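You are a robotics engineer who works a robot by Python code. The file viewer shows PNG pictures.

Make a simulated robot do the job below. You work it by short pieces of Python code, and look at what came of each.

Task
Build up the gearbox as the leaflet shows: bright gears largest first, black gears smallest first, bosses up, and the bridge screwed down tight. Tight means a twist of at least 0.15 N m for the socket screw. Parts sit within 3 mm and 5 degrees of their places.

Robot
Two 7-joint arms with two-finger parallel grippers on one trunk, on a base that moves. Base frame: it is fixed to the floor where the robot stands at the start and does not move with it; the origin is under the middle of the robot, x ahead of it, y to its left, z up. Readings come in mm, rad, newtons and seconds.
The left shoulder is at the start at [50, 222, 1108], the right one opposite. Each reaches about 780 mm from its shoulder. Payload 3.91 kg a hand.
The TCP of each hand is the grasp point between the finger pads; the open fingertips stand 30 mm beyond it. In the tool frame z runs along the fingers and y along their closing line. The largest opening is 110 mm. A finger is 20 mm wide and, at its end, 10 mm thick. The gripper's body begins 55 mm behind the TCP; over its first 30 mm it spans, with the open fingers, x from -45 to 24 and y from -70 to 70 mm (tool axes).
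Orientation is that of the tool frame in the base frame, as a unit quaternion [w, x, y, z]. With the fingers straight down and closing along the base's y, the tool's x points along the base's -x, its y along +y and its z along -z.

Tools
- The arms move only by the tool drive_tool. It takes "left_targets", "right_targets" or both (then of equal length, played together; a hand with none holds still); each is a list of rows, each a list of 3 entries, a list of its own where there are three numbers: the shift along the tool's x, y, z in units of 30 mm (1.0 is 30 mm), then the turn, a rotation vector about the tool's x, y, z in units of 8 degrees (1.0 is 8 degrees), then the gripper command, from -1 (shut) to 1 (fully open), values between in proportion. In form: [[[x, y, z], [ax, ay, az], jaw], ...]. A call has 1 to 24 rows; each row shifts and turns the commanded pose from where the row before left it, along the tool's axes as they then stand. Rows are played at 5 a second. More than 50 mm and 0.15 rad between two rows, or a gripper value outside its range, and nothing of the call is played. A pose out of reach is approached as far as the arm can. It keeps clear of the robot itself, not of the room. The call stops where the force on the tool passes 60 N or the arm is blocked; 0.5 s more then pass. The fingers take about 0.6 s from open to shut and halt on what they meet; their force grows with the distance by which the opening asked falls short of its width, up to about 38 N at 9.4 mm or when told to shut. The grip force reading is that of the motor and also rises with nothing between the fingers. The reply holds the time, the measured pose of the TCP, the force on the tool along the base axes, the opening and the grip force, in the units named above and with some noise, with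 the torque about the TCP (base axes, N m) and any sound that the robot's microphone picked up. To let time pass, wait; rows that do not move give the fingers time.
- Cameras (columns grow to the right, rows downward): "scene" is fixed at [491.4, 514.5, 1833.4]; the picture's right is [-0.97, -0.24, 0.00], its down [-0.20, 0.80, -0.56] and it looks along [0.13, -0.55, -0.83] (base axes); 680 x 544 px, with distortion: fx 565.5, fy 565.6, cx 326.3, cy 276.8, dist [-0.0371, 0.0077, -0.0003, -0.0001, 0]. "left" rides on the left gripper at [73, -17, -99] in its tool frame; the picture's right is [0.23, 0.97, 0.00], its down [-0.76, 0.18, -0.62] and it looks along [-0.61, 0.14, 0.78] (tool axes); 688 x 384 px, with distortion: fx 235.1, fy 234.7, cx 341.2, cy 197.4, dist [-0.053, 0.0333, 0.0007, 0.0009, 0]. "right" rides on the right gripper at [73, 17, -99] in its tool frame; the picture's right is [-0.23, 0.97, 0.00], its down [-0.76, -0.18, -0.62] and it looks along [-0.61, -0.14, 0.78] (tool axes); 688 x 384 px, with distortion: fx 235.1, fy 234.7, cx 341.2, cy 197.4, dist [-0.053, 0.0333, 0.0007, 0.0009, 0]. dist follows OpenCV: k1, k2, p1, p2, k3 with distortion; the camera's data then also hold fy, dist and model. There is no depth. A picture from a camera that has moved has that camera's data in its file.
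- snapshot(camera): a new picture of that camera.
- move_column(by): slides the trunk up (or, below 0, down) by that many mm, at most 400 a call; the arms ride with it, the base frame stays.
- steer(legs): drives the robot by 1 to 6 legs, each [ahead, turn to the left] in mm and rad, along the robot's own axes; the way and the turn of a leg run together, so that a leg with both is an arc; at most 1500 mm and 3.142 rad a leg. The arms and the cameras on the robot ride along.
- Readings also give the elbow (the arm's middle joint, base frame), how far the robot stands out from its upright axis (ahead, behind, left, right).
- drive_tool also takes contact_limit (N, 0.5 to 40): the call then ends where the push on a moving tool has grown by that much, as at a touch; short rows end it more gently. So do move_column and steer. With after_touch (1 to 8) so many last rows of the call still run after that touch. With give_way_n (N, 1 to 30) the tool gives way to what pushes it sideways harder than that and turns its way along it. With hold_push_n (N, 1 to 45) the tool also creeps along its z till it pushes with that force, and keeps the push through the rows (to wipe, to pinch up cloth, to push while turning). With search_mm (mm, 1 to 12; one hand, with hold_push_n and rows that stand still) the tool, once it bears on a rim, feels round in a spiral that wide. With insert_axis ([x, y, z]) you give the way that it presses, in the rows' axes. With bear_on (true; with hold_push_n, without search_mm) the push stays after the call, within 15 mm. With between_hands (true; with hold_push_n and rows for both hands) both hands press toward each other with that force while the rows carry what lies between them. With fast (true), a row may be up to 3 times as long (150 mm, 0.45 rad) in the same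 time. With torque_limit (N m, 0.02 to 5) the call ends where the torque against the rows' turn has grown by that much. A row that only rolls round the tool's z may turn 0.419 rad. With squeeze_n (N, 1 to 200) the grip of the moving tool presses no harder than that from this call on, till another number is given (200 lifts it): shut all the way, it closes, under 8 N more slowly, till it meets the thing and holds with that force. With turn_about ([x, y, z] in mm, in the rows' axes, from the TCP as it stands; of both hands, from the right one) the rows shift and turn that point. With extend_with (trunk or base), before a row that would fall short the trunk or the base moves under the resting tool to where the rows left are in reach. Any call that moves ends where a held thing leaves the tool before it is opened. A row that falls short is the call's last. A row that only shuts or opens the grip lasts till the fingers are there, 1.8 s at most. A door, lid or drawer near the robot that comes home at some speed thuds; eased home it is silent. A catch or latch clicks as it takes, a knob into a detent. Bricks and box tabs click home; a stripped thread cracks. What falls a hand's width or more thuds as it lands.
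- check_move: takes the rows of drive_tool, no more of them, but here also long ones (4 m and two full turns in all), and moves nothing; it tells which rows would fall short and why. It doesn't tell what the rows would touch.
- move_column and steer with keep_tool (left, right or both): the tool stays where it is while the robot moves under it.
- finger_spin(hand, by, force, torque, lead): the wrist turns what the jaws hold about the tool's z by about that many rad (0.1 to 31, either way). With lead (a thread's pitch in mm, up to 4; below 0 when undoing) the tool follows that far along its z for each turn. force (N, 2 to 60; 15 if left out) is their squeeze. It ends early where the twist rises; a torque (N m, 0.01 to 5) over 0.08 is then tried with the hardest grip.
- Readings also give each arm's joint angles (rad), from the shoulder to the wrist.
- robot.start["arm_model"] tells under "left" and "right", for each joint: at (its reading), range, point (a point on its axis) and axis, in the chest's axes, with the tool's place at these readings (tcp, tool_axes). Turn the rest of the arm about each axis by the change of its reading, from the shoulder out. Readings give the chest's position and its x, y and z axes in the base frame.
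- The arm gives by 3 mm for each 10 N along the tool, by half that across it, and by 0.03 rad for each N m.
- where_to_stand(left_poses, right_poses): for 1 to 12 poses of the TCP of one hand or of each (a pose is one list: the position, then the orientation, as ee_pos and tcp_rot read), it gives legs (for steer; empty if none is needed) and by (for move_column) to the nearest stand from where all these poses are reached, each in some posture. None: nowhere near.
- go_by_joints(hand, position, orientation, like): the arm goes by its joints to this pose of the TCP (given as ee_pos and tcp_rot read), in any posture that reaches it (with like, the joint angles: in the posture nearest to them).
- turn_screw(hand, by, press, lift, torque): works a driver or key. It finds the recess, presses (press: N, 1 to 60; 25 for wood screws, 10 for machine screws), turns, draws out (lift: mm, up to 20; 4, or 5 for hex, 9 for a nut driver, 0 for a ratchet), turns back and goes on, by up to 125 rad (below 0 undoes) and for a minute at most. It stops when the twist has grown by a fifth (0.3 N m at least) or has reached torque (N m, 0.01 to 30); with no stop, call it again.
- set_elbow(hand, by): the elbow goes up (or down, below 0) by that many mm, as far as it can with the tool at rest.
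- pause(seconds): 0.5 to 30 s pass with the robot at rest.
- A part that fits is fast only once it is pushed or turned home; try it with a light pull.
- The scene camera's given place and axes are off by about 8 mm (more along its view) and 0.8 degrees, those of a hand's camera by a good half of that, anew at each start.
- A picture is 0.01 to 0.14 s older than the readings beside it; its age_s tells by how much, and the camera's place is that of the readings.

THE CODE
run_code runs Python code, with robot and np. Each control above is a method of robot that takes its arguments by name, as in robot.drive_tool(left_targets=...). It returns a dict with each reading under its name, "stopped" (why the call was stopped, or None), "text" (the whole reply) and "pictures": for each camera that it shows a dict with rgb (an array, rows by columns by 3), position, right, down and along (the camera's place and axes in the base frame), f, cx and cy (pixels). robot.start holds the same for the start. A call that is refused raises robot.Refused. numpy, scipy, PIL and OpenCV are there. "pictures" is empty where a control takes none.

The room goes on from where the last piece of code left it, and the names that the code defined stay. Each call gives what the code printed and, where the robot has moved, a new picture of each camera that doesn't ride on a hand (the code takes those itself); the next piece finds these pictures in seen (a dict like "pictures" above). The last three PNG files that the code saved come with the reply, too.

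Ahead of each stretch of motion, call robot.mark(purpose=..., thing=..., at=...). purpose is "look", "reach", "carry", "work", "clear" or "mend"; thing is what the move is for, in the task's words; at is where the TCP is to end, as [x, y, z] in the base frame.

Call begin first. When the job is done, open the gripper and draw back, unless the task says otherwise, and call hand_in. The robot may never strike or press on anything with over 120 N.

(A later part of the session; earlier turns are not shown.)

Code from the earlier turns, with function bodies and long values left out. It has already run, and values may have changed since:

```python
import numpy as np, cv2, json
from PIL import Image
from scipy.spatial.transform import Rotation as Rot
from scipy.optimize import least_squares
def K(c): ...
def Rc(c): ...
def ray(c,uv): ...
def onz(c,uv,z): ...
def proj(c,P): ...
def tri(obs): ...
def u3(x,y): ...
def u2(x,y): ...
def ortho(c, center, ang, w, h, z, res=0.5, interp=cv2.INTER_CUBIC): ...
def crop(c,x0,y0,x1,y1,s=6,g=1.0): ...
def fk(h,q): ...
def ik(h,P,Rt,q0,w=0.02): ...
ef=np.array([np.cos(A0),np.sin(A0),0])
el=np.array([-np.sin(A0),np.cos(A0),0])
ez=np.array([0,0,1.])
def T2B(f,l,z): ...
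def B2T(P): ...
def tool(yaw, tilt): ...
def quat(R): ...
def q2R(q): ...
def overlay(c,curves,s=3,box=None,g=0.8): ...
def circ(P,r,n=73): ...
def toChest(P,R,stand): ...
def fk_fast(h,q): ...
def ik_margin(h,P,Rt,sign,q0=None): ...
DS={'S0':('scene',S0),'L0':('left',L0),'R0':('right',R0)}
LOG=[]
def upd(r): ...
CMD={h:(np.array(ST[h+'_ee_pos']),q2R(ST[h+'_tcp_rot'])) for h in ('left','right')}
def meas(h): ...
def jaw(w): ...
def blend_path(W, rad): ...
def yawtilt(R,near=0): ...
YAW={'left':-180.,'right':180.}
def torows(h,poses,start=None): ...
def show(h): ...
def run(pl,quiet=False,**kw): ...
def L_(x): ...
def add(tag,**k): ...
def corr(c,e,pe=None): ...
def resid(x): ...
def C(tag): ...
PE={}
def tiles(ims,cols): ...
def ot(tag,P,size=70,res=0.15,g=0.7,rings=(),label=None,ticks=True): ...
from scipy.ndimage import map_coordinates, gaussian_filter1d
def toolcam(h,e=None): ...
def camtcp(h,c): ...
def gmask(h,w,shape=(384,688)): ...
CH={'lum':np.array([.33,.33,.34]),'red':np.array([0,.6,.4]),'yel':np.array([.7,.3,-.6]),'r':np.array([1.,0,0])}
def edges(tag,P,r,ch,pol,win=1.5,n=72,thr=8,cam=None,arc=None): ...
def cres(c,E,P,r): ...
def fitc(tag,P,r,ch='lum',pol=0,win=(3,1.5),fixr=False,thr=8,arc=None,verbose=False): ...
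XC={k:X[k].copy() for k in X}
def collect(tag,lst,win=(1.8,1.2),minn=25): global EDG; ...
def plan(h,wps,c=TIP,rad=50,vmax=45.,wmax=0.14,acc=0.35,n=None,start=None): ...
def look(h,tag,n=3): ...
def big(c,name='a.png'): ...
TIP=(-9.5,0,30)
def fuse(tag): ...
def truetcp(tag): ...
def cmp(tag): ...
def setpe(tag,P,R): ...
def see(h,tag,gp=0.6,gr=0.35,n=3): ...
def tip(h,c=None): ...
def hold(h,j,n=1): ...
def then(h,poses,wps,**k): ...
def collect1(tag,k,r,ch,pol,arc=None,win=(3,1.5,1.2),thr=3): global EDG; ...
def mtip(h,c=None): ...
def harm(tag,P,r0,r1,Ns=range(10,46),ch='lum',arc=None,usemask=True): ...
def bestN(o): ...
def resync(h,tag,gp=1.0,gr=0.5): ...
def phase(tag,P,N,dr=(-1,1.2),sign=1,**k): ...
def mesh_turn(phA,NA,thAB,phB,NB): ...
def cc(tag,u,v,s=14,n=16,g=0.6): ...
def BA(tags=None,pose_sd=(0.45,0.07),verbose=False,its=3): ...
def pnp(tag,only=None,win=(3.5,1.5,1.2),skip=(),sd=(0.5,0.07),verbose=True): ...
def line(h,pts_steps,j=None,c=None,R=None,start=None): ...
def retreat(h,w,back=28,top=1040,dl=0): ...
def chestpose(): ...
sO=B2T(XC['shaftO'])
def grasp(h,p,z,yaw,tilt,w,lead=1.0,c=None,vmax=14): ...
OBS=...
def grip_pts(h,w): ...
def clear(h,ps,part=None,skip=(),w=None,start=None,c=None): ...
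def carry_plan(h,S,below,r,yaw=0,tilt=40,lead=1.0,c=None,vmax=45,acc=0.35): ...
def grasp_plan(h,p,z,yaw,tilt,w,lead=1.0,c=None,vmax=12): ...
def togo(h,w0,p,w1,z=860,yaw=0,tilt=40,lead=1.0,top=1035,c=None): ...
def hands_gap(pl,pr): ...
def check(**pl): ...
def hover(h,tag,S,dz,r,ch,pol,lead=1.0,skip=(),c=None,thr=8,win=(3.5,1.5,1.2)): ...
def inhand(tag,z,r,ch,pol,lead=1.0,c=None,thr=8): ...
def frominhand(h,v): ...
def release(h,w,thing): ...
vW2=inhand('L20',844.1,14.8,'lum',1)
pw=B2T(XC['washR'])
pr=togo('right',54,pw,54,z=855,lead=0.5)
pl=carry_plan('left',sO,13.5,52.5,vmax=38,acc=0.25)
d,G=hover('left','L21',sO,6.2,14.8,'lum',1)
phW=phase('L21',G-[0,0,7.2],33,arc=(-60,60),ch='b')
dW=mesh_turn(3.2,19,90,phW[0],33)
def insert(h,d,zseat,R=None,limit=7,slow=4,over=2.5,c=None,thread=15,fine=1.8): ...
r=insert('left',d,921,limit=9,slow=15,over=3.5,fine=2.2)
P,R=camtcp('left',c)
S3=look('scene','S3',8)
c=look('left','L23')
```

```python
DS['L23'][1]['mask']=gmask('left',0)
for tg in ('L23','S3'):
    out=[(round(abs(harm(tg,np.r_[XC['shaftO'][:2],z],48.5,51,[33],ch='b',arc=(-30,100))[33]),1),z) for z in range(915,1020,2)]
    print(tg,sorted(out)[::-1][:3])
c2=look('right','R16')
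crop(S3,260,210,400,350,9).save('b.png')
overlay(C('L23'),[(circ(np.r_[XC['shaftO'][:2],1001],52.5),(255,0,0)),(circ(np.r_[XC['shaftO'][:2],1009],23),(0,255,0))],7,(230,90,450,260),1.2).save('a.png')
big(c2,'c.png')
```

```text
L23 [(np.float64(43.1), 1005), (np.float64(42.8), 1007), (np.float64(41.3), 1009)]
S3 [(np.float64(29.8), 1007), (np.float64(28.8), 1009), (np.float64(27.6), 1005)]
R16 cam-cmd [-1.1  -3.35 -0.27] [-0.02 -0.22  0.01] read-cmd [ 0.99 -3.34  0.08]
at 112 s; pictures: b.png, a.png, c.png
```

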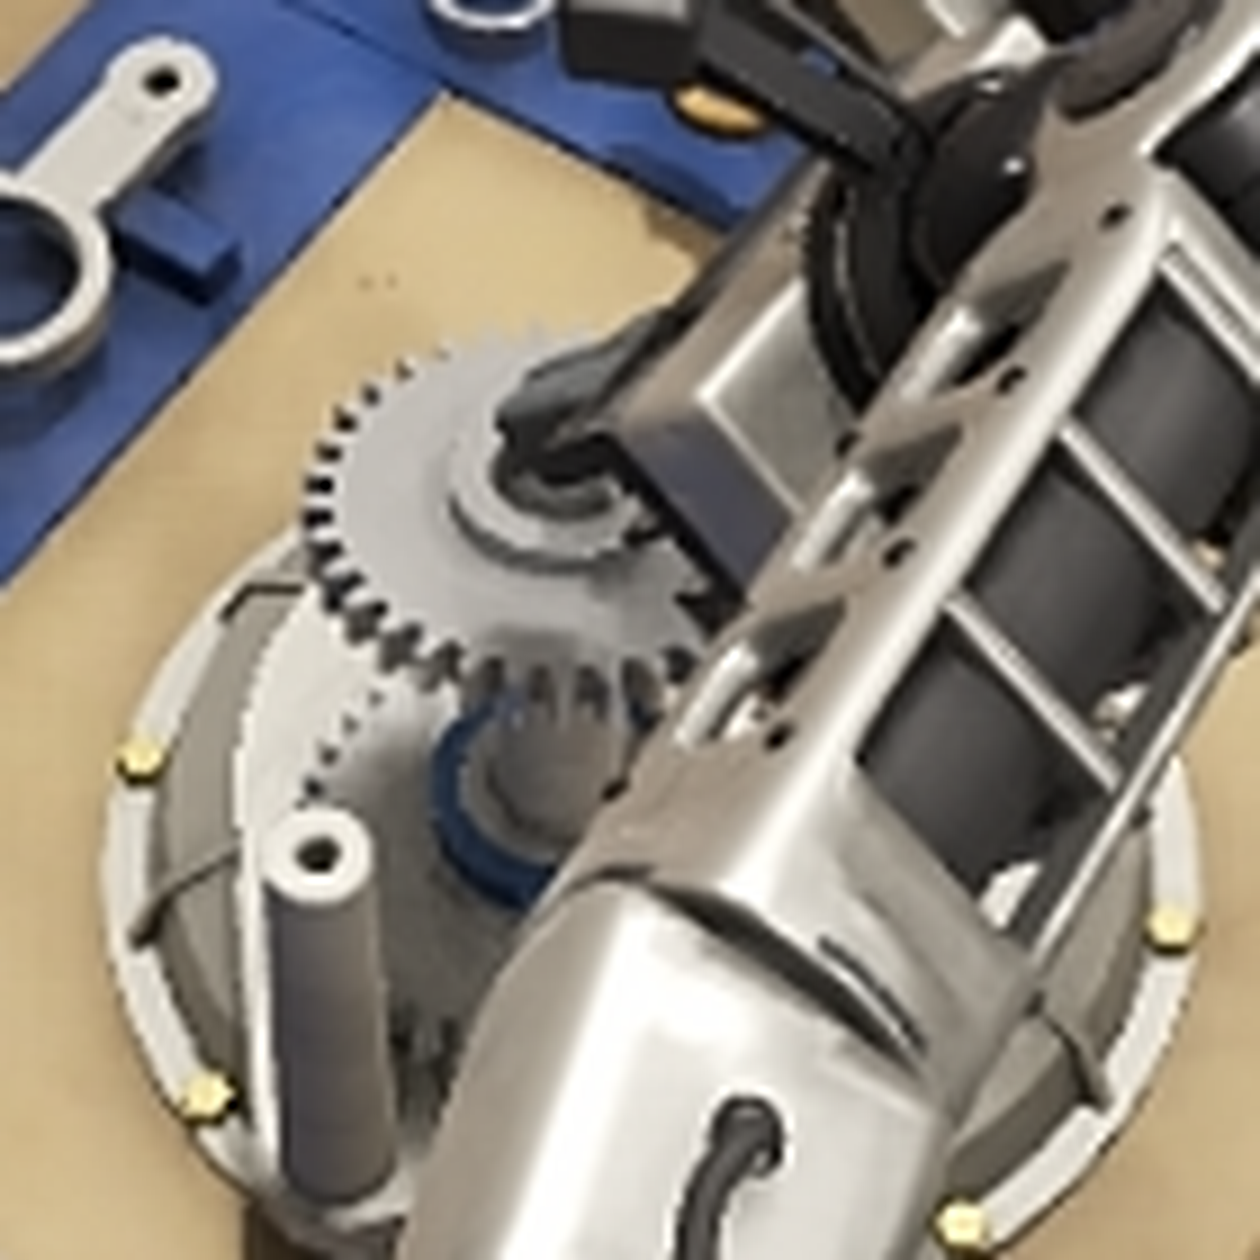

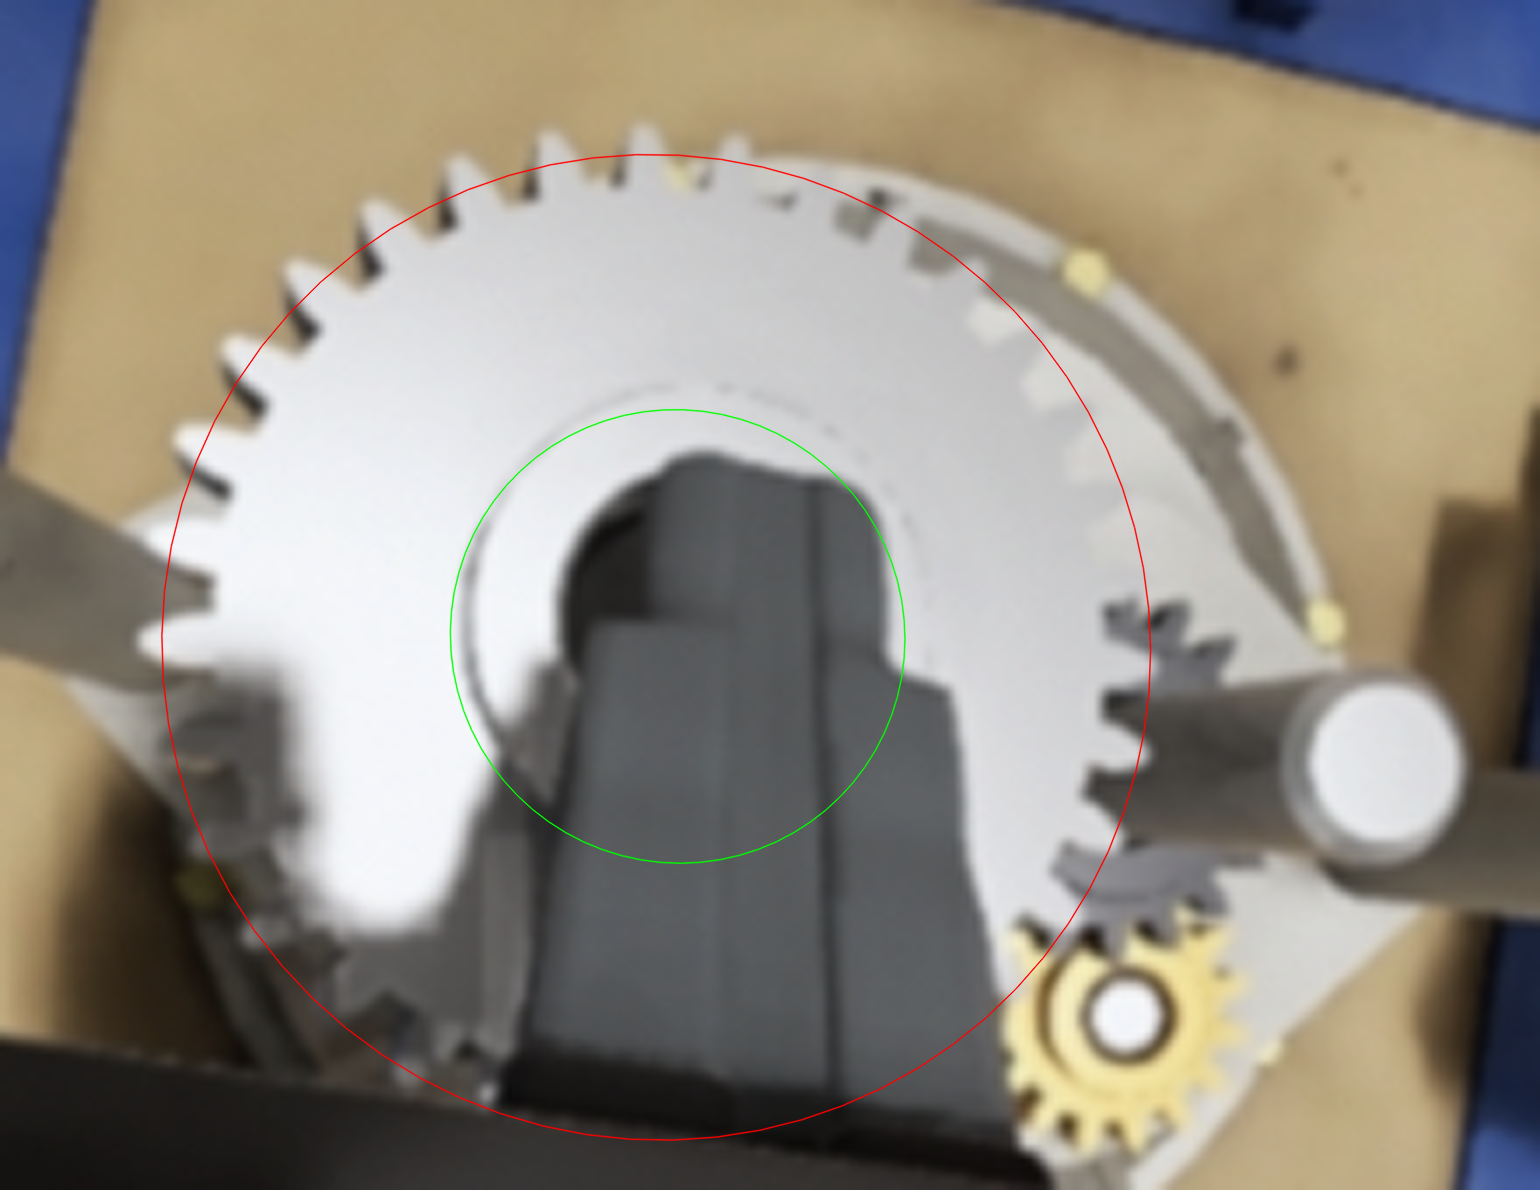

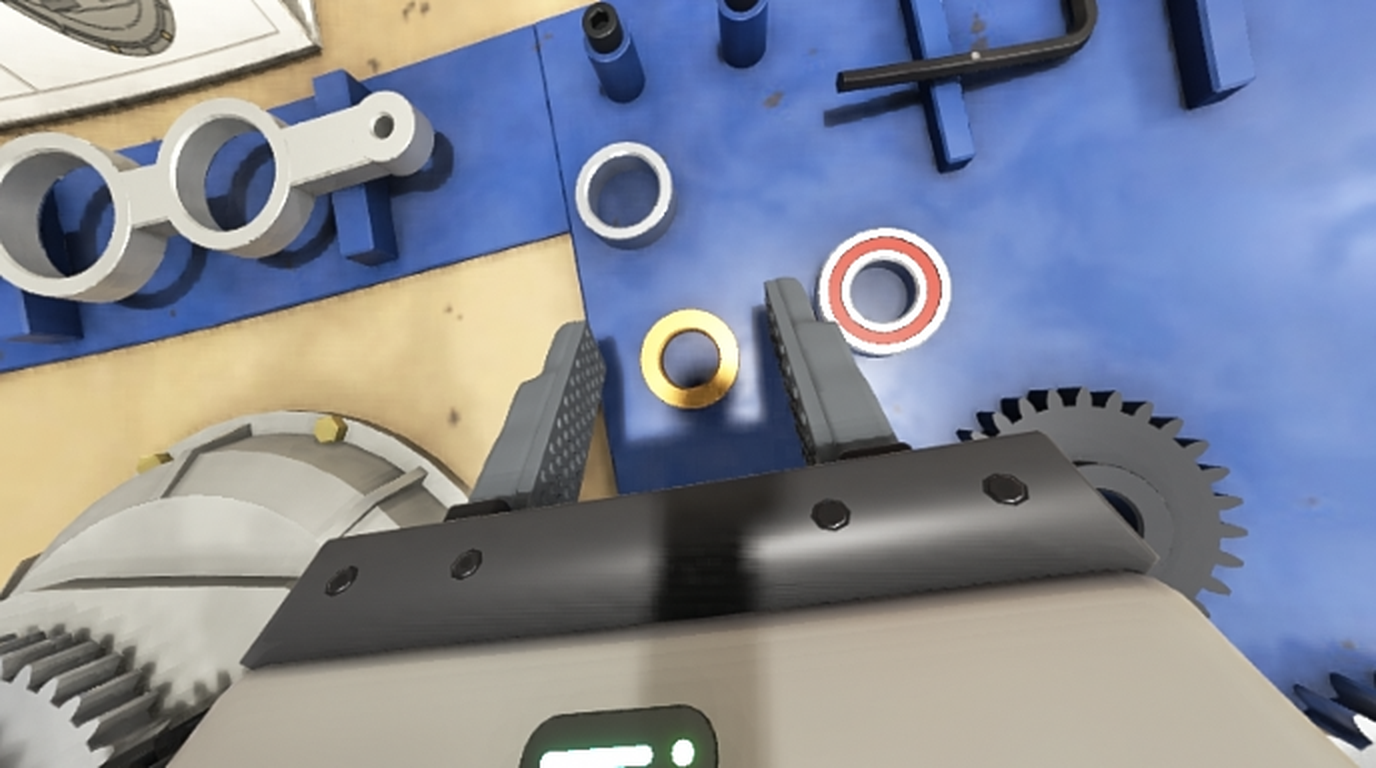

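```python
for e in LOG:
    print('%6.1f'%e['time_s'],e['robot x, y, heading'],e['chest position'],np.round(np.array(e['chest axes'])[2,:2],4).tolist(),e['chest axes'][0][1],'L',B2T(e['left_ee_pos']),'R',B2T(e['right_ee_pos']),e['trunk travel left (down, up)'])
```

```text
2.8 [169.2, 1.3, -0.351] [165.6, -0.3, 1107.6] [-0.0001, -0.0001] -0.3428 L [ 559.27   47.23 1196.2 ] R [ 473.51 -284.93 1230.5 ] [-350.0, 132.0]
   8.5 [169.2, 1.3, -0.353] [165.7, -0.2, 1107.5] [0.0, 0.0] -0.3431 L [628.02 438.44 958.8 ] R [ 679.15 -228.61  989.8 ] [-350.0, 132.0]
   9.0 [169.2, 1.3, -0.353] [165.7, -0.2, 1107.5] [0.0, 0.0] -0.3431 L [628.05 438.34 958.9 ] R [ 679.09 -228.73  989.9 ] [-350.0, 132.0]
  10.4 [169.2, 1.3, -0.353] [165.7, 0.7, 1103.4] [0.0001, 0.0] -0.3431 L [636.97 434.89 894.2 ] R [ 679.15 -228.61  990.1 ] [-350.0, 132.0]
  12.5 [169.2, 1.3, -0.353] [165.4, 0.7, 1103.6] [-0.0002, 0.0] -0.3431 L [638.03 436.97 864.4 ] R [ 678.99 -228.77  990.  ] [-346.0, 137.0]
  15.8 [169.2, 1.3, -0.353] [165.5, 0.6, 1105.5] [0.0, -0.0001] -0.3431 L [ 613.4    73.95 1056.3 ] R [ 679.15 -228.61  989.9 ] [-346.0, 137.0]
  23.1 [169.2, 1.3, -0.353] [165.5, 0.5, 1105.3] [0.0, -0.0001] -0.3431 L [613.89  75.52 919.4 ] R [ 679.25 -228.89  989.7 ] [-346.0, 136.0]
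  24.6 [169.2, 1.3, -0.353] [165.4, 0.4, 1105.3] [-0.0001, -0.0003] -0.3432 L [613.68  74.06 915.8 ] R [ 679.19 -229.02  989.6 ] [-346.0, 136.0]
  25.2 [169.2, 1.4, -0.353] [165.5, 0.6, 1105.3] [0.0, 0.0] -0.343 L [615.12  75.96 915.1 ] R [ 679.27 -228.67  989.8 ] [-346.0, 136.0]
  28.7 [169.2, 1.3, -0.353] [166.4, -0.8, 1108.0] [0.0001, 0.0] -0.3431 L [742.86 398.93 893.7 ] R [ 679.21 -228.79  989.5 ] [-346.0, 136.0]
  31.1 [169.2, 1.3, -0.353] [166.3, -0.8, 1108.0] [-0.0001, 0.0] -0.3432 L [743.64 397.94 866.4 ] R [ 679.15 -228.92  989.6 ] [-350.0, 133.0]
  32.0 [169.2, 1.3, -0.353] [165.9, -0.7, 1108.1] [-0.0006, 0.0] -0.3431 L [743.55 397.91 866.3 ] R [ 678.84 -228.93  990.  ] [-350.0, 133.0]
  33.1 [169.2, 1.3, -0.353] [166.4, -0.8, 1108.0] [0.0, 0.0] -0.3432 L [743.52 397.68 866.4 ] R [ 679.25 -228.89  989.8 ] [-350.0, 133.0]
  34.6 [169.2, 1.3, -0.353] [166.3, 0.5, 1106.9] [0.001, 0.0002] -0.3431 L [744.86 397.53 895.8 ] R [ 678.91 -228.26  989.  ] [-350.0, 133.0]
  38.3 [169.2, 1.3, -0.353] [165.5, -1.1, 1107.9] [0.0007, -0.0001] -0.3431 L [ 613.65  152.79 1058.6 ] R [ 678.83 -228.61  989.2 ] [-350.0, 133.0]
  46.1 [169.2, 1.3, -0.353] [165.0, -0.8, 1108.0] [0.0, 0.0002] -0.3431 L [613.98 153.34 917.9 ] R [ 678.27 -227.96  989.8 ] [-350.0, 133.0]
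  47.5 [169.2, 1.3, -0.353] [165.1, -1.0, 1108.0] [0.0001, 0.0] -0.3432 L [614.61 153.68 916.2 ] R [ 678.34 -228.15  989.6 ] [-350.0, 132.0]
  51.4 [169.2, 1.3, -0.353] [165.9, -1.1, 1111.5] [-0.0001, 0.0] -0.3431 L [677.22 573.72 886.9 ] R [ 678.12 -228.13  989.7 ] [-350.0, 132.0]
  53.2 [169.2, 1.3, -0.353] [164.5, -0.1, 1113.5] [0.0, 0.0001] -0.3432 L [677.22 573.72 887.  ] R [ 678.09 -228.03  989.6 ] [-354.0, 128.0]
  54.8 [169.2, 1.3, -0.353] [165.6, 0.2, 1107.5] [-0.0001, 0.0001] -0.3432 L [677.93 572.92 886.2 ] R [ 742.78 -274.51  889.4 ] [-350.0, 132.0]
  56.8 [169.2, 1.3, -0.353] [166.0, -0.1, 1109.2] [0.0, 0.0] -0.3431 L [677.93 572.92 886.2 ] R [ 742.62 -275.52  866.8 ] [-350.0, 132.0]
  58.5 [169.2, 1.3, -0.353] [166.1, -0.2, 1109.2] [0.0001, -0.0001] -0.3432 L [678.06 572.86 886.1 ] R [ 722.29 -276.97 1044.3 ] [-350.0, 132.0]
  62.8 [169.2, 1.3, -0.353] [165.1, -0.5, 1112.2] [0.0001, -0.0001] -0.3432 L [678.1  572.76 886.1 ] R [ 589.11 -214.55 1054.5 ] [-350.0, 132.0]
  65.7 [169.2, 1.3, -0.353] [166.3, 0.2, 1107.8] [0.0002, 0.0] -0.3431 L [678.06 572.86 886.1 ] R [572.51  56.2  942.7 ] [-350.0, 132.0]
  69.0 [169.2, 1.3, -0.353] [166.2, 0.5, 1107.8] [0.0, 0.0003] -0.3431 L [677.87 573.11 886.1 ] R [573.62  54.9  916.7 ] [-350.0, 132.0]
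  69.6 [169.2, 1.3, -0.353] [166.2, 0.2, 1107.8] [0.0, 0.0001] -0.3432 L [678.06 572.86 886.1 ] R [574.12  54.98 917.2 ] [-350.0, 132.0]
  72.8 [169.2, 1.3, -0.353] [165.7, -1.2, 1110.6] [-0.0004, -0.0003] -0.3432 L [676.76 572.06 857.7 ] R [ 624.66 -316.33  886.1 ] [-350.0, 132.0]
  76.2 [169.2, 1.3, -0.353] [165.2, -0.1, 1107.9] [0.0001, 0.0] -0.3431 L [ 611.64  154.51 1049.5 ] R [ 626.48 -314.6   856.5 ] [-350.0, 132.0]
  82.5 [169.2, 1.3, -0.353] [164.4, -0.4, 1108.8] [-0.0001, 0.0] -0.3432 L [612.76 154.07 926.  ] R [ 626.29 -314.67  856.5 ] [-350.0, 132.0]
  83.1 [169.2, 1.3, -0.353] [164.5, -0.4, 1108.8] [0.0, 0.0] -0.3432 L [613.46 152.73 924.8 ] R [ 626.35 -314.54  856.5 ] [-350.0, 132.0]
  86.4 [169.2, 1.3, -0.353] [165.7, -0.3, 1106.9] [0.0001, 0.0001] -0.3432 L [549.76 373.35 888.3 ] R [ 612.44   75.42 1044.5 ] [-350.0, 132.0]
  92.7 [169.2, 1.3, -0.353] [166.0, 0.0, 1109.1] [-0.0006, 0.0002] -0.3432 L [549.35 373.3  888.8 ] R [614.47  76.26 924.8 ] [-350.0, 132.0]
  93.6 [169.2, 1.3, -0.353] [166.5, -0.2, 1109.0] [0.0, 0.0] -0.3432 L [549.8  373.25 888.6 ] R [615.48  74.07 925.6 ] [-350.0, 132.0]
  96.6 [169.2, 1.3, -0.353] [166.0, 0.9, 1107.7] [0.0, 0.0] -0.3431 L [548.61 372.71 867.  ] R [ 639.22 -116.29  889.7 ] [-350.0, 132.0]
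  98.4 [169.2, 1.3, -0.353] [165.9, 0.8, 1107.4] [-0.0001, 0.0] -0.3432 L [548.61 372.71 867.  ] R [ 638.75 -115.29  867.2 ] [-350.0, 132.0]
 101.0 [169.2, 1.3, -0.353] [166.7, -0.1, 1109.8] [0.0003, -0.0002] -0.3432 L [548.75 373.51 867.2 ] R [ 614.11   73.47 1055.3 ] [-350.0, 132.0]
 106.7 [169.2, 1.3, -0.353] [166.5, -0.2, 1109.9] [0.0, -0.0002] -0.3432 L [548.75 373.51 867.2 ] R [613.24  74.11 950.3 ] [-350.0, 132.0]
 107.4 [169.2, 1.3, -0.353] [166.6, 0.0, 1109.9] [0.0001, 0.0] -0.3431 L [548.75 373.51 867.2 ] R [613.78  76.12 951.7 ] [-350.0, 132.0]
 110.9 [169.2, 1.3, -0.353] [166.6, -0.4, 1108.7] [0.0006, -0.0001] -0.3431 L [ 612.21  150.89 1056.  ] R [726.95 -93.3  885.  ] [-350.0, 132.0]
 112.3 [169.1, 0.9, -0.353] [165.7, -2.7, 1109.0] [-0.0002, -0.0018] -0.3443 L [ 612.94  148.6  1048.8 ] R [727.31 -97.21 884.7 ] [-351.0, 131.0]
at 112 s; pictures: none, as the robot has not moved
```

```python
robot.mark(purpose='mend',thing='second bright gear',at=L_(meas('left')[0]))
r=upd(robot.pause(seconds=1.0)); print(r['text'])
print(mtip('left'),mtip('right'),tip('right'))
S4=look('scene','S4',8); c=look('left','L24'); fuse('L24')
crop(S4,260,210,400,350,7).save('b.png'); crop(c,230,90,450,260,6).save('a.png')
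```

```text
time_s: 113.3
left_ee_pos: [627.8, -64.7, 1049.1]
left_tcp_rot: [0.057, 0.926, -0.164, 0.336]
left_contact_force: [0.1, 0.0, -0.6]
left_mean force: [0.04, -0.14, -0.13]
left_torque: [0.01, 0.01, -0.02]
left_gripper_width: 0.0
left_grip_force: 27.9
left_joint angles: [1.972, 0.628, -1.689, 2.115, -1.927, 1.454, 1.522]
left_elbow: [560.7, 259.6, 1204.9]
right_ee_pos: [651.8, -336.0, 884.9]
right_tcp_rot: [0.06, 0.925, -0.162, 0.339]
right_contact_force: [-0.2, 0.2, -0.1]
right_mean force: [-0.26, -0.07, 0.18]
right_torque: [-0.01, 0.02, -0.01]
right_gripper_width: 54.3
right_grip_force: 0.0
right_joint angles: [1.457, 0.661, -1.679, 1.721, -2.367, 1.129, 1.283]
right_elbow: [310.0, -466.5, 1078.2]
trunk travel left (down, up): [-351.0, 131.0]
robot x, y, heading: [169.2, 1.3, -0.353]
stands out: [598.0, 293.0, 441.0, 453.0]
chest position: [165.7, 0.3, 1109.4]
chest axes: [[0.9393, -0.3431, 0.0], [0.3431, 0.9393, 0.0], [0.0, 0.0, 1.0]]
[ 623.99  154.06 1019.98] [739.55 -92.82 855.87] [738.36 -93.89 855.55]
L24 cam-cmd [ 0.19  3.34 -1.3 ] [-0.49  0.17  0.01] read-cmd [-0.2   4.52  0.64]
at 113 s; pictures: scene, b.png, a.png
```

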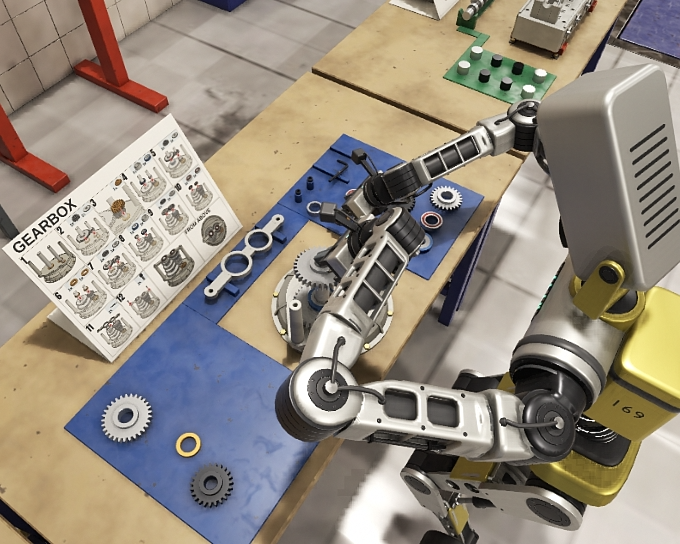

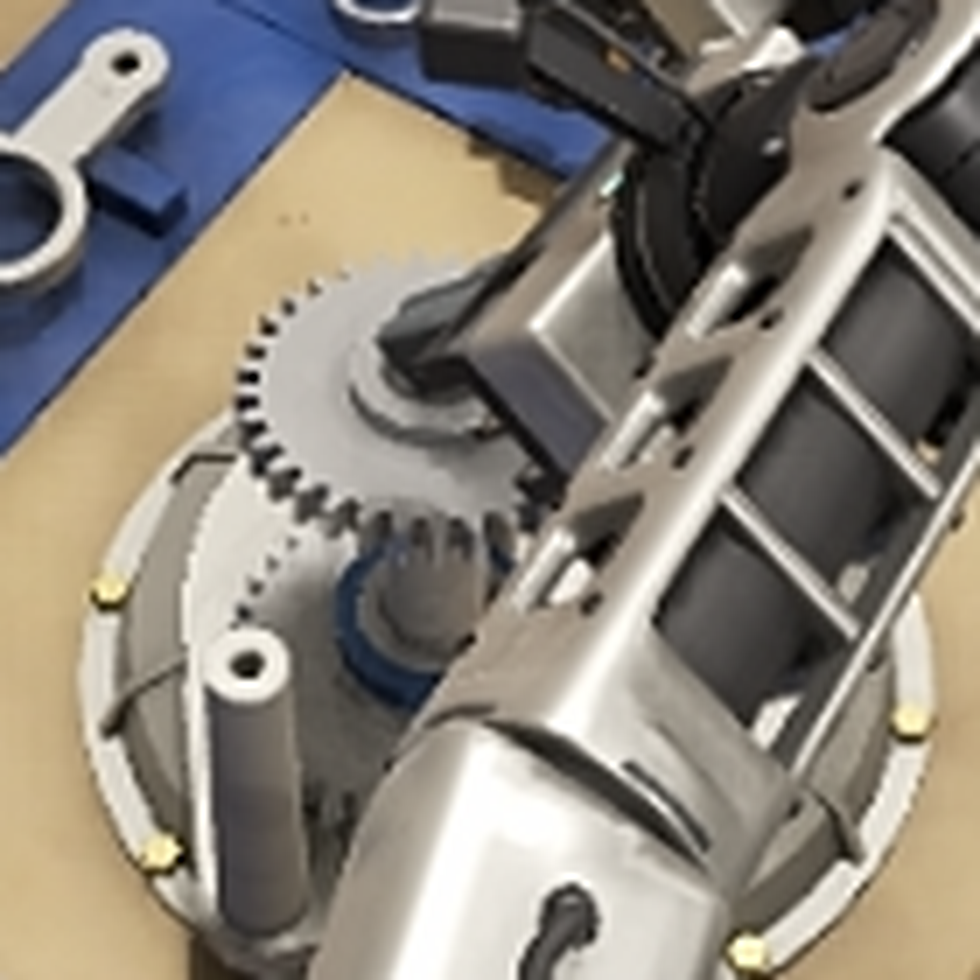

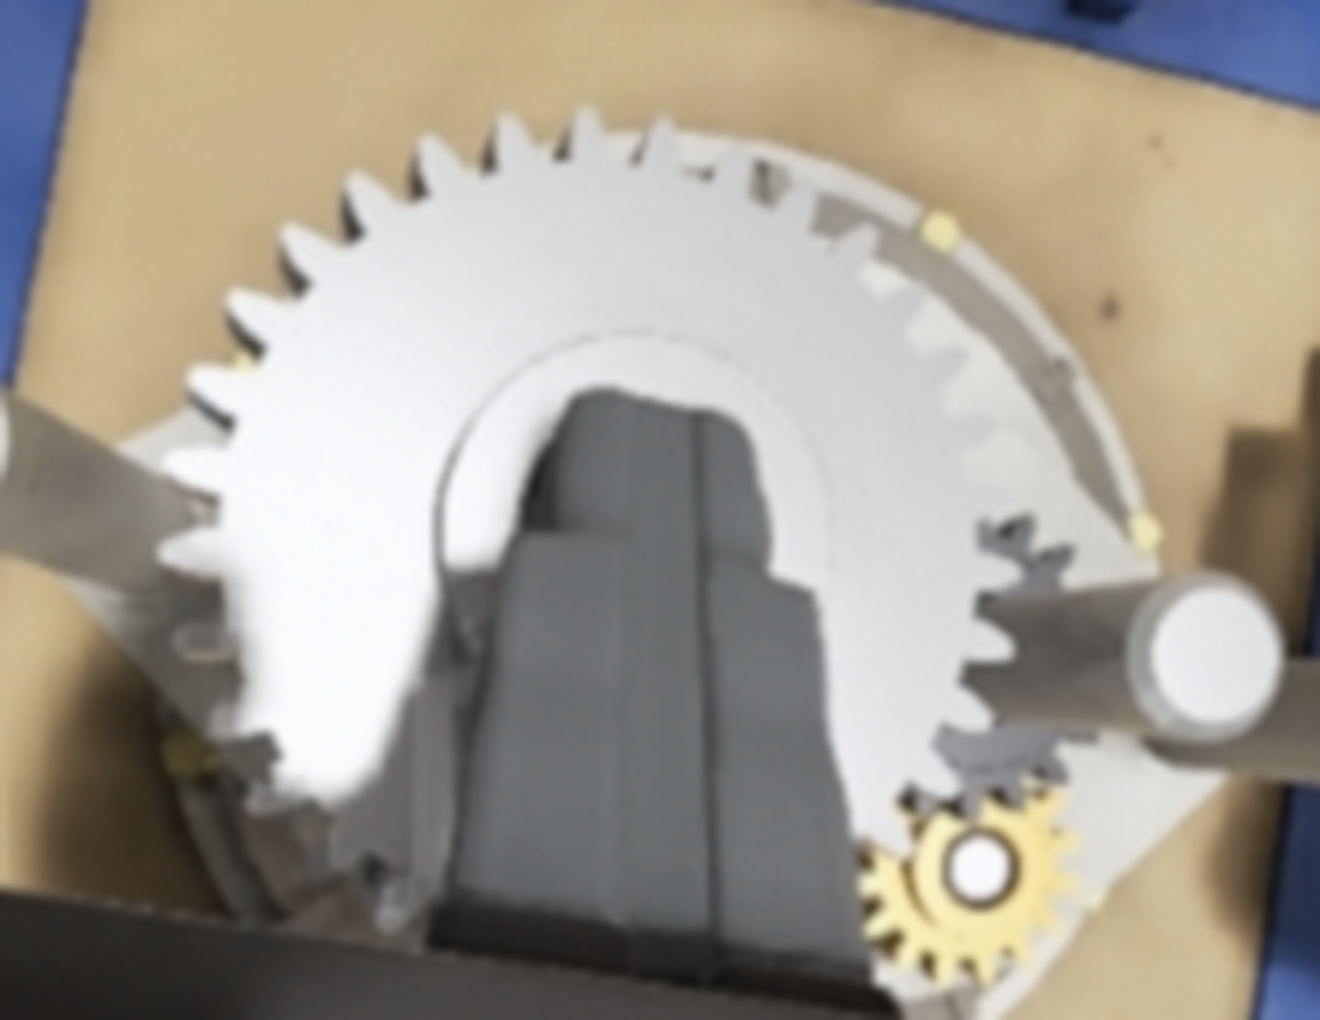

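```python
DS['L24'][1]['w']=0; DS['L24'][1].pop('mask',None)
CMD['left']=camtcp('left',DS['L24'][1]); PE['L24']=np.zeros(6); pnp('L24',skip=('shaftO','redS')); print(tip('left'))
def c6(x,y,s=6,o=(230,90)): return np.array([o[0]+(x+.5)/s-.5,o[1]+(y+.5)/s-.5])
tips={8:(158,552),7:(160,462),6:(187,375),5:(227,294),4:(283,224),3:(350,171),2:(424,134),1:(504,112),0:(587,104),-1:(668,117),-4:(878,226),-10:(1016,650),-11:(994,722)}
bosspts=[(436,520),(443,470),(470,415),(520,368),(580,338),(640,331),(720,350),(790,410),(825,480),(831,530)]
Rt_=np.stack([ef,el,ez],1)
def gpose(x): return T2B(*x[:3]),Rt_@Rot.from_rotvec(np.radians([x[3],x[4],0])).as_matrix()@Rot.from_rotvec([0,0,np.radians(x[5])]).as_matrix()
def gp_(x,r,a,z): P,R=gpose(x); a=np.atleast_1d(a); return P+np.c_[r*np.cos(a),r*np.sin(a),z+0*a]@R.T
def f(x):
    c=C('L24'); o=[(proj(c,gp_(x,52.5,np.array(list(tips))*2*np.pi/33,0))-np.array([c6(*v) for v in tips.values()])).ravel()/0.4]
    B=proj(c,gp_(x,22.8,np.linspace(0,2*np.pi,1500),7.5)); o.append([np.linalg.norm(B-c6(*v),axis=1).min()/0.5 for v in bosspts])
    return np.concatenate(o)
s=least_squares(f,[625,153,1005,8,-8,0],diff_step=None,x_scale=1,method='trf',jac='3-point'); xg=s.x
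print(xg,np.sqrt(np.diag(np.linalg.inv(s.jac.T@s.jac))),np.abs(s.fun).max())
def gcur(x):
    th=np.linspace(0,2*np.pi,33*8+1); rr=np.interp((th*33/2/np.pi+.5)%1,[0,.25,.45,.55,.75,1],[46,46,52.5,52.5,46,46]); P,R=gpose(x)
    return [(P+np.c_[rr*np.cos(th),rr*np.sin(th),0*th]@R.T,(255,0,0)),(gp_(x,22.8,th,7.5),(0,255,0)),(gp_(x,15,th,7.5),(0,255,0))]
overlay(C('L24'),gcur(xg),6,(230,90,450,260),1.2).save('a.png'); overlay(C('S4'),gcur(xg),14,(280,230,360,300),1.).save('b.png')
```

```text
pnp [-0.35  0.62  0.16] [-0.07  0.04 -0.06] postL[0.1 0.4] postR[0. 0.] postL[-0.2 -0.4] postR[-0.1  0.5] shaftI[ 0.1 -0.4] brL[-0.   0.1] brR[0.2 0. ] redL[-0.2 -0.3] redL[-0.3 -0.2] washR[-0.3  0.6] washL[0.2 0.1] sleeveA[ 0.3 -0.1] W4[-0.2 -0.4] blueR[-0.3 -0.3]
[ 623.77  153.85 1019.18]
[ 625.77  152.5  1009.89    6.52    2.96   15.49] [0.11 0.1  0.37 0.47 0.47 0.12] 1.6060900366311914
at 113 s; pictures: a.png, b.png
```

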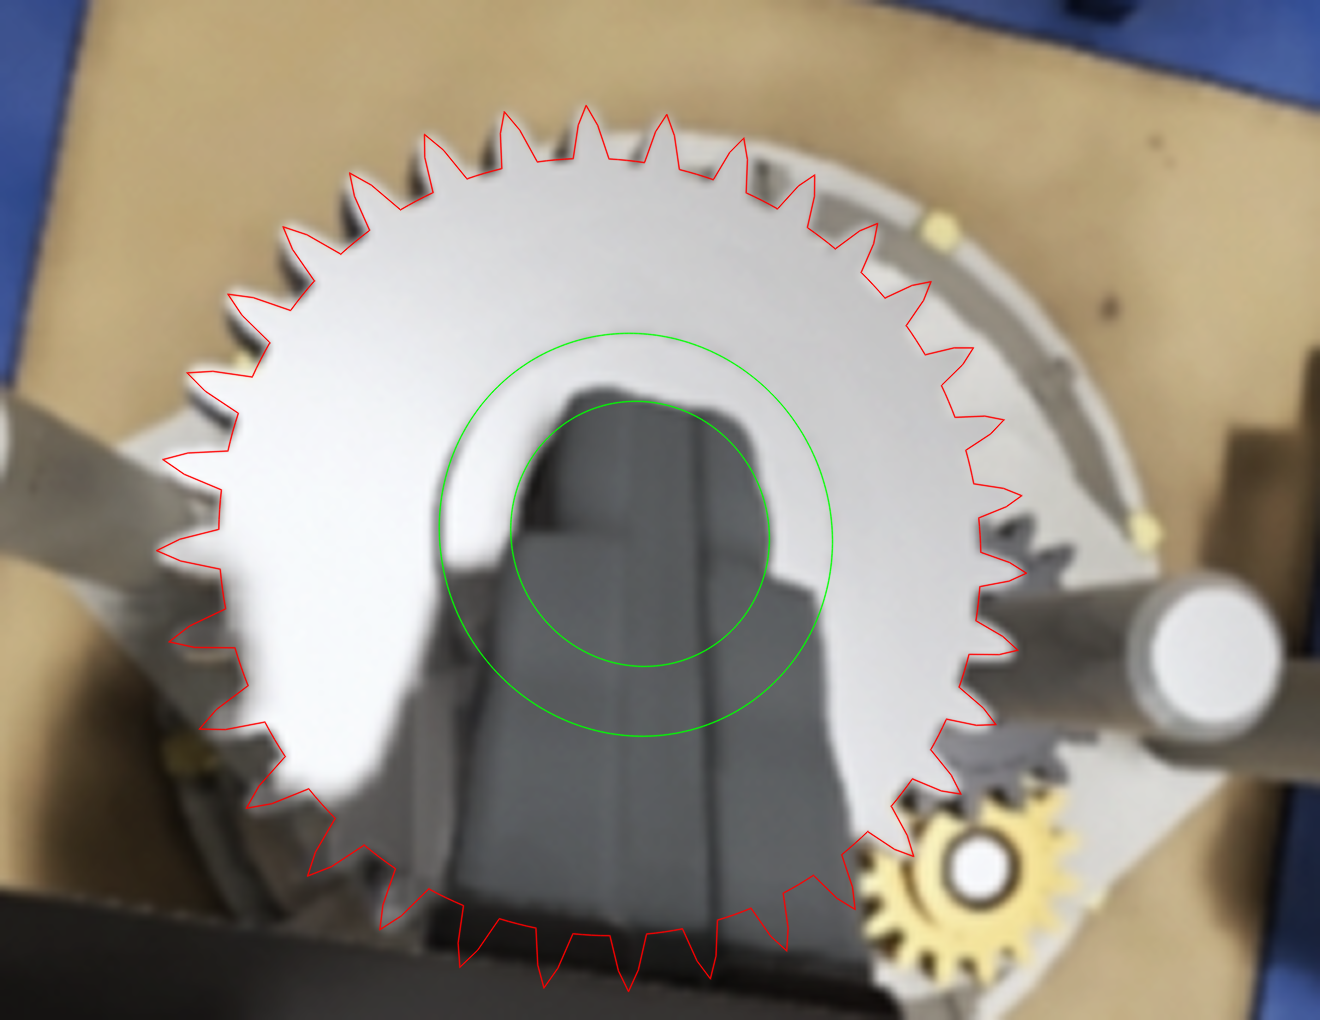

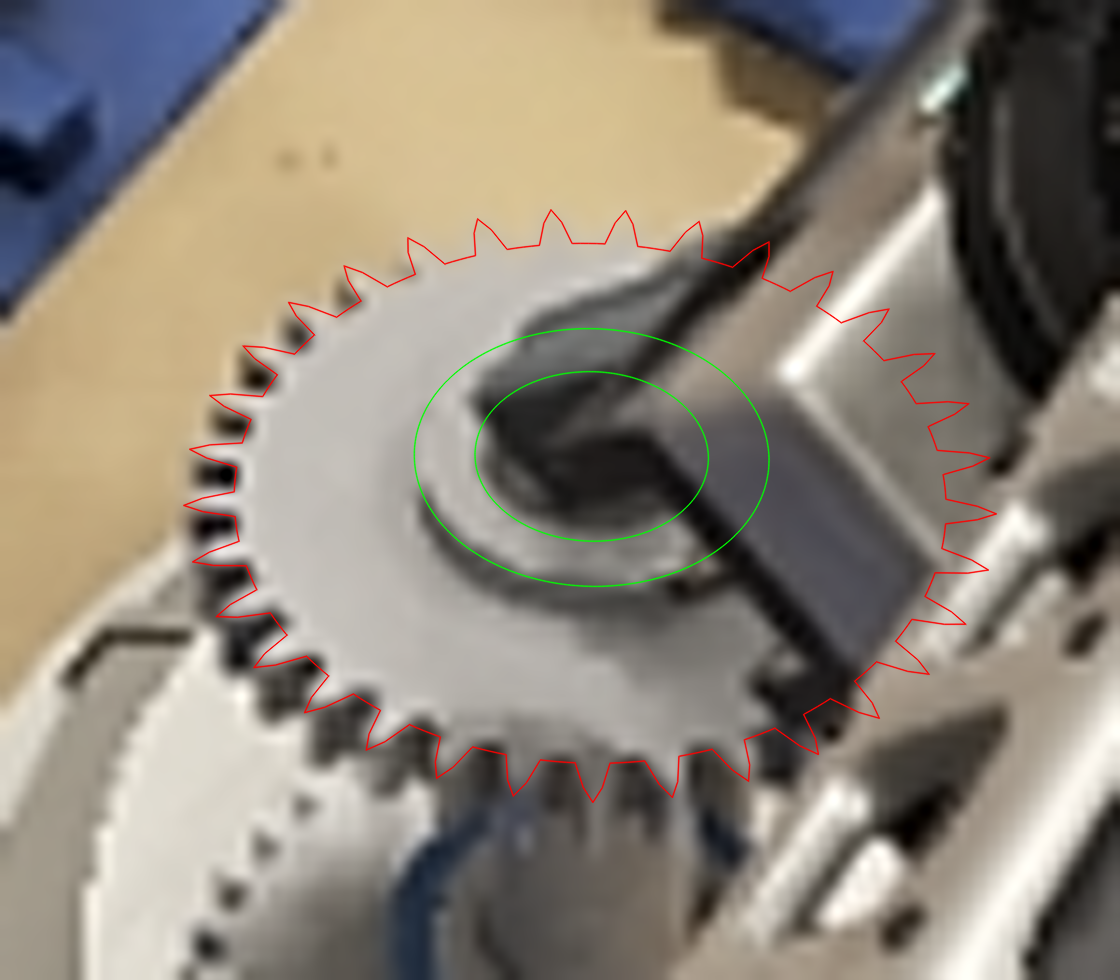

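```python
def tooth_outline(N):
    # points along both flanks of each tooth, with the inward normal
    rp=1.5*N; pts=[]
    for r,hw in ((rp-2.5,2.25),(rp-1,2.05),(rp+0.5,1.65),(rp+1.8,1.15)):
        for s_ in (1,-1):
            for k in range(N): pts.append((r,2*np.pi*k/N+s_*hw/r,0,-s_))
    for k in range(N): pts.append((rp+3,2*np.pi*k/N,-1,0)); pts.append((rp-3.75,2*np.pi*(k+.5)/N,-1,0))
    return np.array(pts)
def gear_fit(tags,x0,N,chs,free=(0,1,2,3,4,5),delta=0.8):
    T=tooth_outline(N); er=np.c_[np.cos(T[:,1]),np.sin(T[:,1]),0*T[:,1]]; et=np.c_[-np.sin(T[:,1]),np.cos(T[:,1]),0*T[:,1]]
    Q=er*T[:,:1]; n=er*T[:,2:3]+et*T[:,3:4]; data=[]
    for tg,ch in zip(tags,chs):
        h,c0=DS[tg]; c0.setdefault('mask',gmask(h,c0.get('w',110))); c=C(tg); P,R=gpose(x0); uv=proj(c,P+Q@R.T)
        ok=map_coordinates(c0['mask'],[uv[:,1],uv[:,0]],order=0,cval=1)==0
        if 'ok' in c0: ok&=c0['ok'](uv)
        data.append((c,c0['rgbf']@CH[ch],ok))
    def sc(y):
        x=np.array(x0,float); x[list(free)]=y; P,R=gpose(x); tot=0
        for c,img,ok in data:
            a=proj(c,P+(Q+delta*n)[ok]@R.T); b=proj(c,P+(Q-delta*n)[ok]@R.T)
            dI=map_coordinates(img,[a[:,1],a[:,0]],order=1)-map_coordinates(img,[b[:,1],b[:,0]],order=1); tot+=np.tanh(dI/50).mean()
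        return -tot
    from scipy.optimize import minimize
    y0=np.array(x0,float)[list(free)]
    o=minimize(sc,y0,method='Nelder-Mead',options=dict(initial_simplex=np.vstack([y0,y0+np.diag(np.array([.7,.7,1.5,2,2,.7])[list(free)])]),xatol=.02,fatol=1e-5,maxfev=1500))
    x=np.array(x0,float); x[list(free)]=o.x; return x,round(-o.fun,3)
for tg,ch in (('L19','r'),('L20','r'),('L21','b')):
    P,R=truetcp(tg); g0=B2T(P+R@vW2) if tg!='L19' else np.array([561.6,374,844.1]); x,sc_=gear_fit([tg],[g0[0],g0[1],g0[2]-7.2,0,0,-1.9],33,[ch]); print(tg,x,sc_,'face over tip',x[2]-B2T(P+R@np.array(TIP))[2])
DS['S4'][1]['ok']=lambda uv:(uv[:,0]<333)&(uv[:,1]>250)
x0=xg.copy(); x0[5]-=360/33
print(gear_fit(['L24'],x0,33,['b'])); print(gear_fit(['L24','S4'],x0,33,['b','b']))
a=DS['L20'][1]['rgb'][...,2]; b=DS['L21'][1]['rgb'][...,2]
Image.fromarray(np.dstack([DS['L20'][1]['rgb'][...,0],b,b])[90:260,230:450]).resize((1320,1020),Image.LANCZOS).save('a.png')
```

```text
L19 [561.69 373.9  837.28   0.09   0.13  -2.06] 0.781 face over tip -21.397375598065196
L20 [561.45 373.92 836.64  -0.33  -0.26  -1.92] 0.902 face over tip -1.268463221221964
L21 [ 624.94  150.04 1028.74    4.12    3.32   -0.32] 0.674 face over tip 1.2141634372771932
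(array([ 625.45,  152.19, 1010.17,    8.06,    3.22,    4.7 ]), np.float64(0.6))
(array([ 625.36,  152.2 , 1010.24,    7.85,    2.92,    4.59]), np.float64(1.298))
at 113 s; pictures: a.png
```

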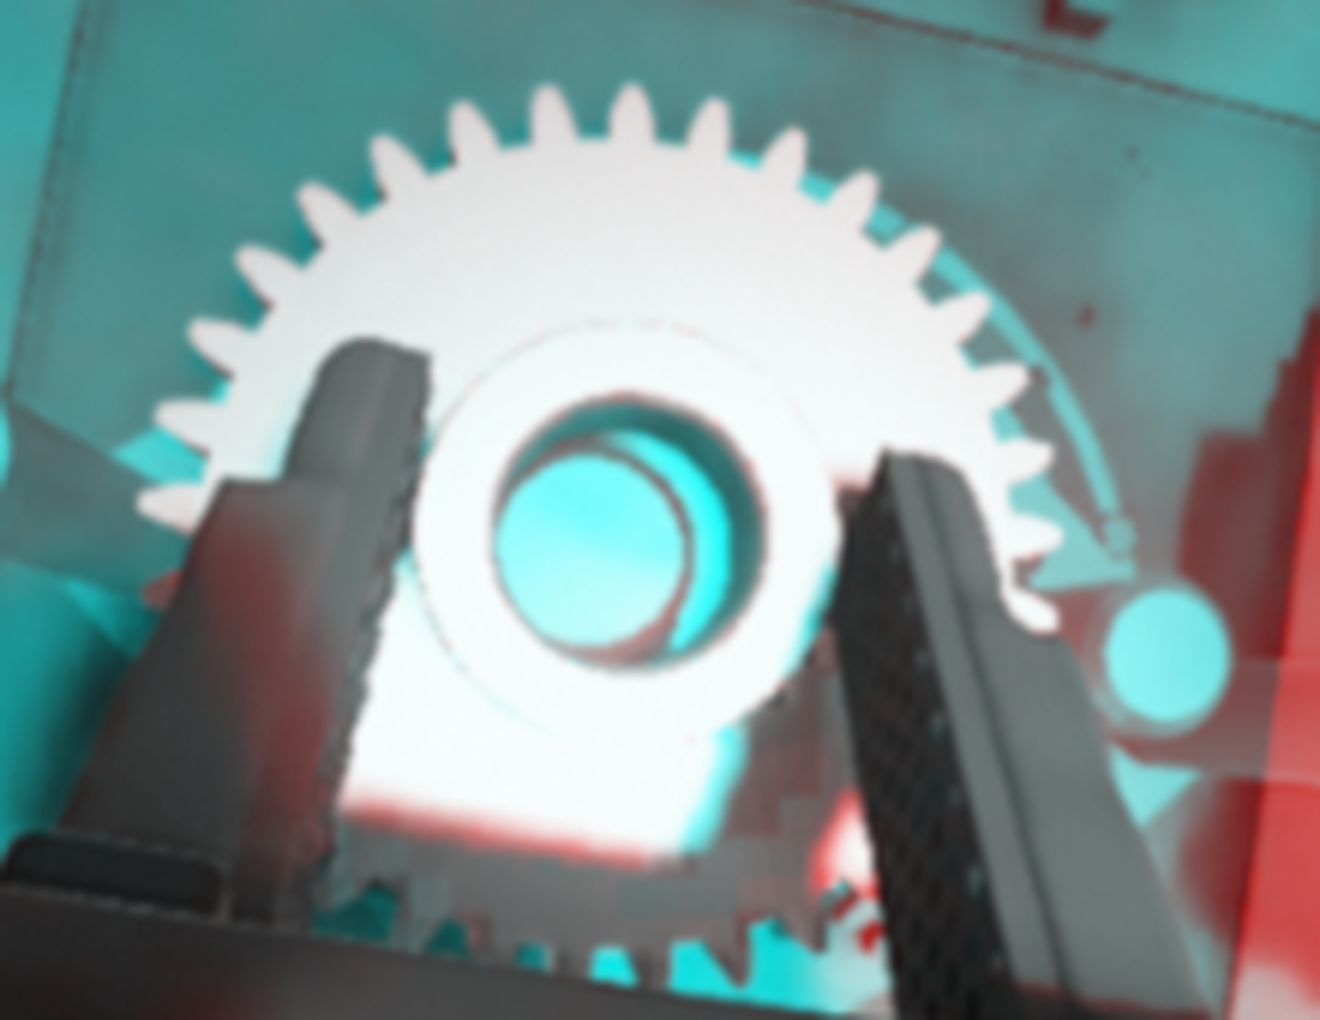

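```python
def interp(h,P1,R1,n,j,c=None,start=None):
    c=np.array(TIP if c is None else c,float); P,R=start or CMD[h]; a=P+R@c; rv=Rot.from_matrix(R1@R.T).as_rotvec(); out=[]
    for k in range(1,n+1):
        s=k/n; Rk=Rot.from_rotvec(rv*s).as_matrix()@R; out.append((a+(P1-a)*s-Rk@c,Rk,j,yawtilt(Rk,YAW[h])[0]))
    return out
xg=np.array([625.5,152.3,1010.1,7.5,3.0,0]); Pg,Rg=gpose(xg); Tg=Rg@Rt_.T
Rh=Tg@tool(0,40); t=tip('left')
robot.mark(purpose='mend',thing='second bright gear',at=L_(T2B(612,150,1040)))
ps=line('left',[([t[0],t[1],1027],8)],j=-1)
ps+=interp('left',Pg+Rg@np.array([-1,0,15.]),Rh,3,jaw(56),start=ps[-1][:2]); ps+=[ps[-1]]*3
run({'left':ps})
c=see('left','L25',gp=0.8); pnp('L25',skip=('shaftO','redS'))
x0=xg.copy(); x0[5]=4.6
print(gear_fit(['L25'],x0,33,['b']))
overlay(C('L25'),gcur(x0),6,(230,90,450,260),1.3).save('a.png'); crop(c,230,90,450,260,6,2.0).save('b.png')
```

```text
left t 114.8 tcpT [ 614.87  146.22 1054.  ] yt [ 0.19 37.31] err [ 0.06 -0.29 -0.43] [-0.06 -0.1   0.37] F [-0.01  0.32 -0.3 ] w 56.0 g 0.0 q [ 2.    0.52 -1.7   2.02 -1.85  1.55  1.45]
L25 cam-cmd [ 0.15 -0.48  0.31] [-0.09 -0.    0.25] read-cmd [ 0.06 -0.29 -0.43]
pnp [-0.19 -0.14 -0.04] [-0.09 -0.04  0.17] postL[0.1 0.4] postR[ 0.1 -0.2] postL[-0.1 -0.4] postR[-0.   0.3] brL[-0.1 -0. ] brR[-0. -0.] redL[-0.3 -0.3] redL[-0.4 -0.2] washL[0.1 0.5] sleeveA[ 0.  -0.1] W3[0.1 0.1] blueR[-0.  -0.4]
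(array([ 627.54,  151.62, 1012.85,    4.12,    9.51,    5.96]), np.float64(0.428))
at 115 s; pictures: scene, a.png, b.png
```

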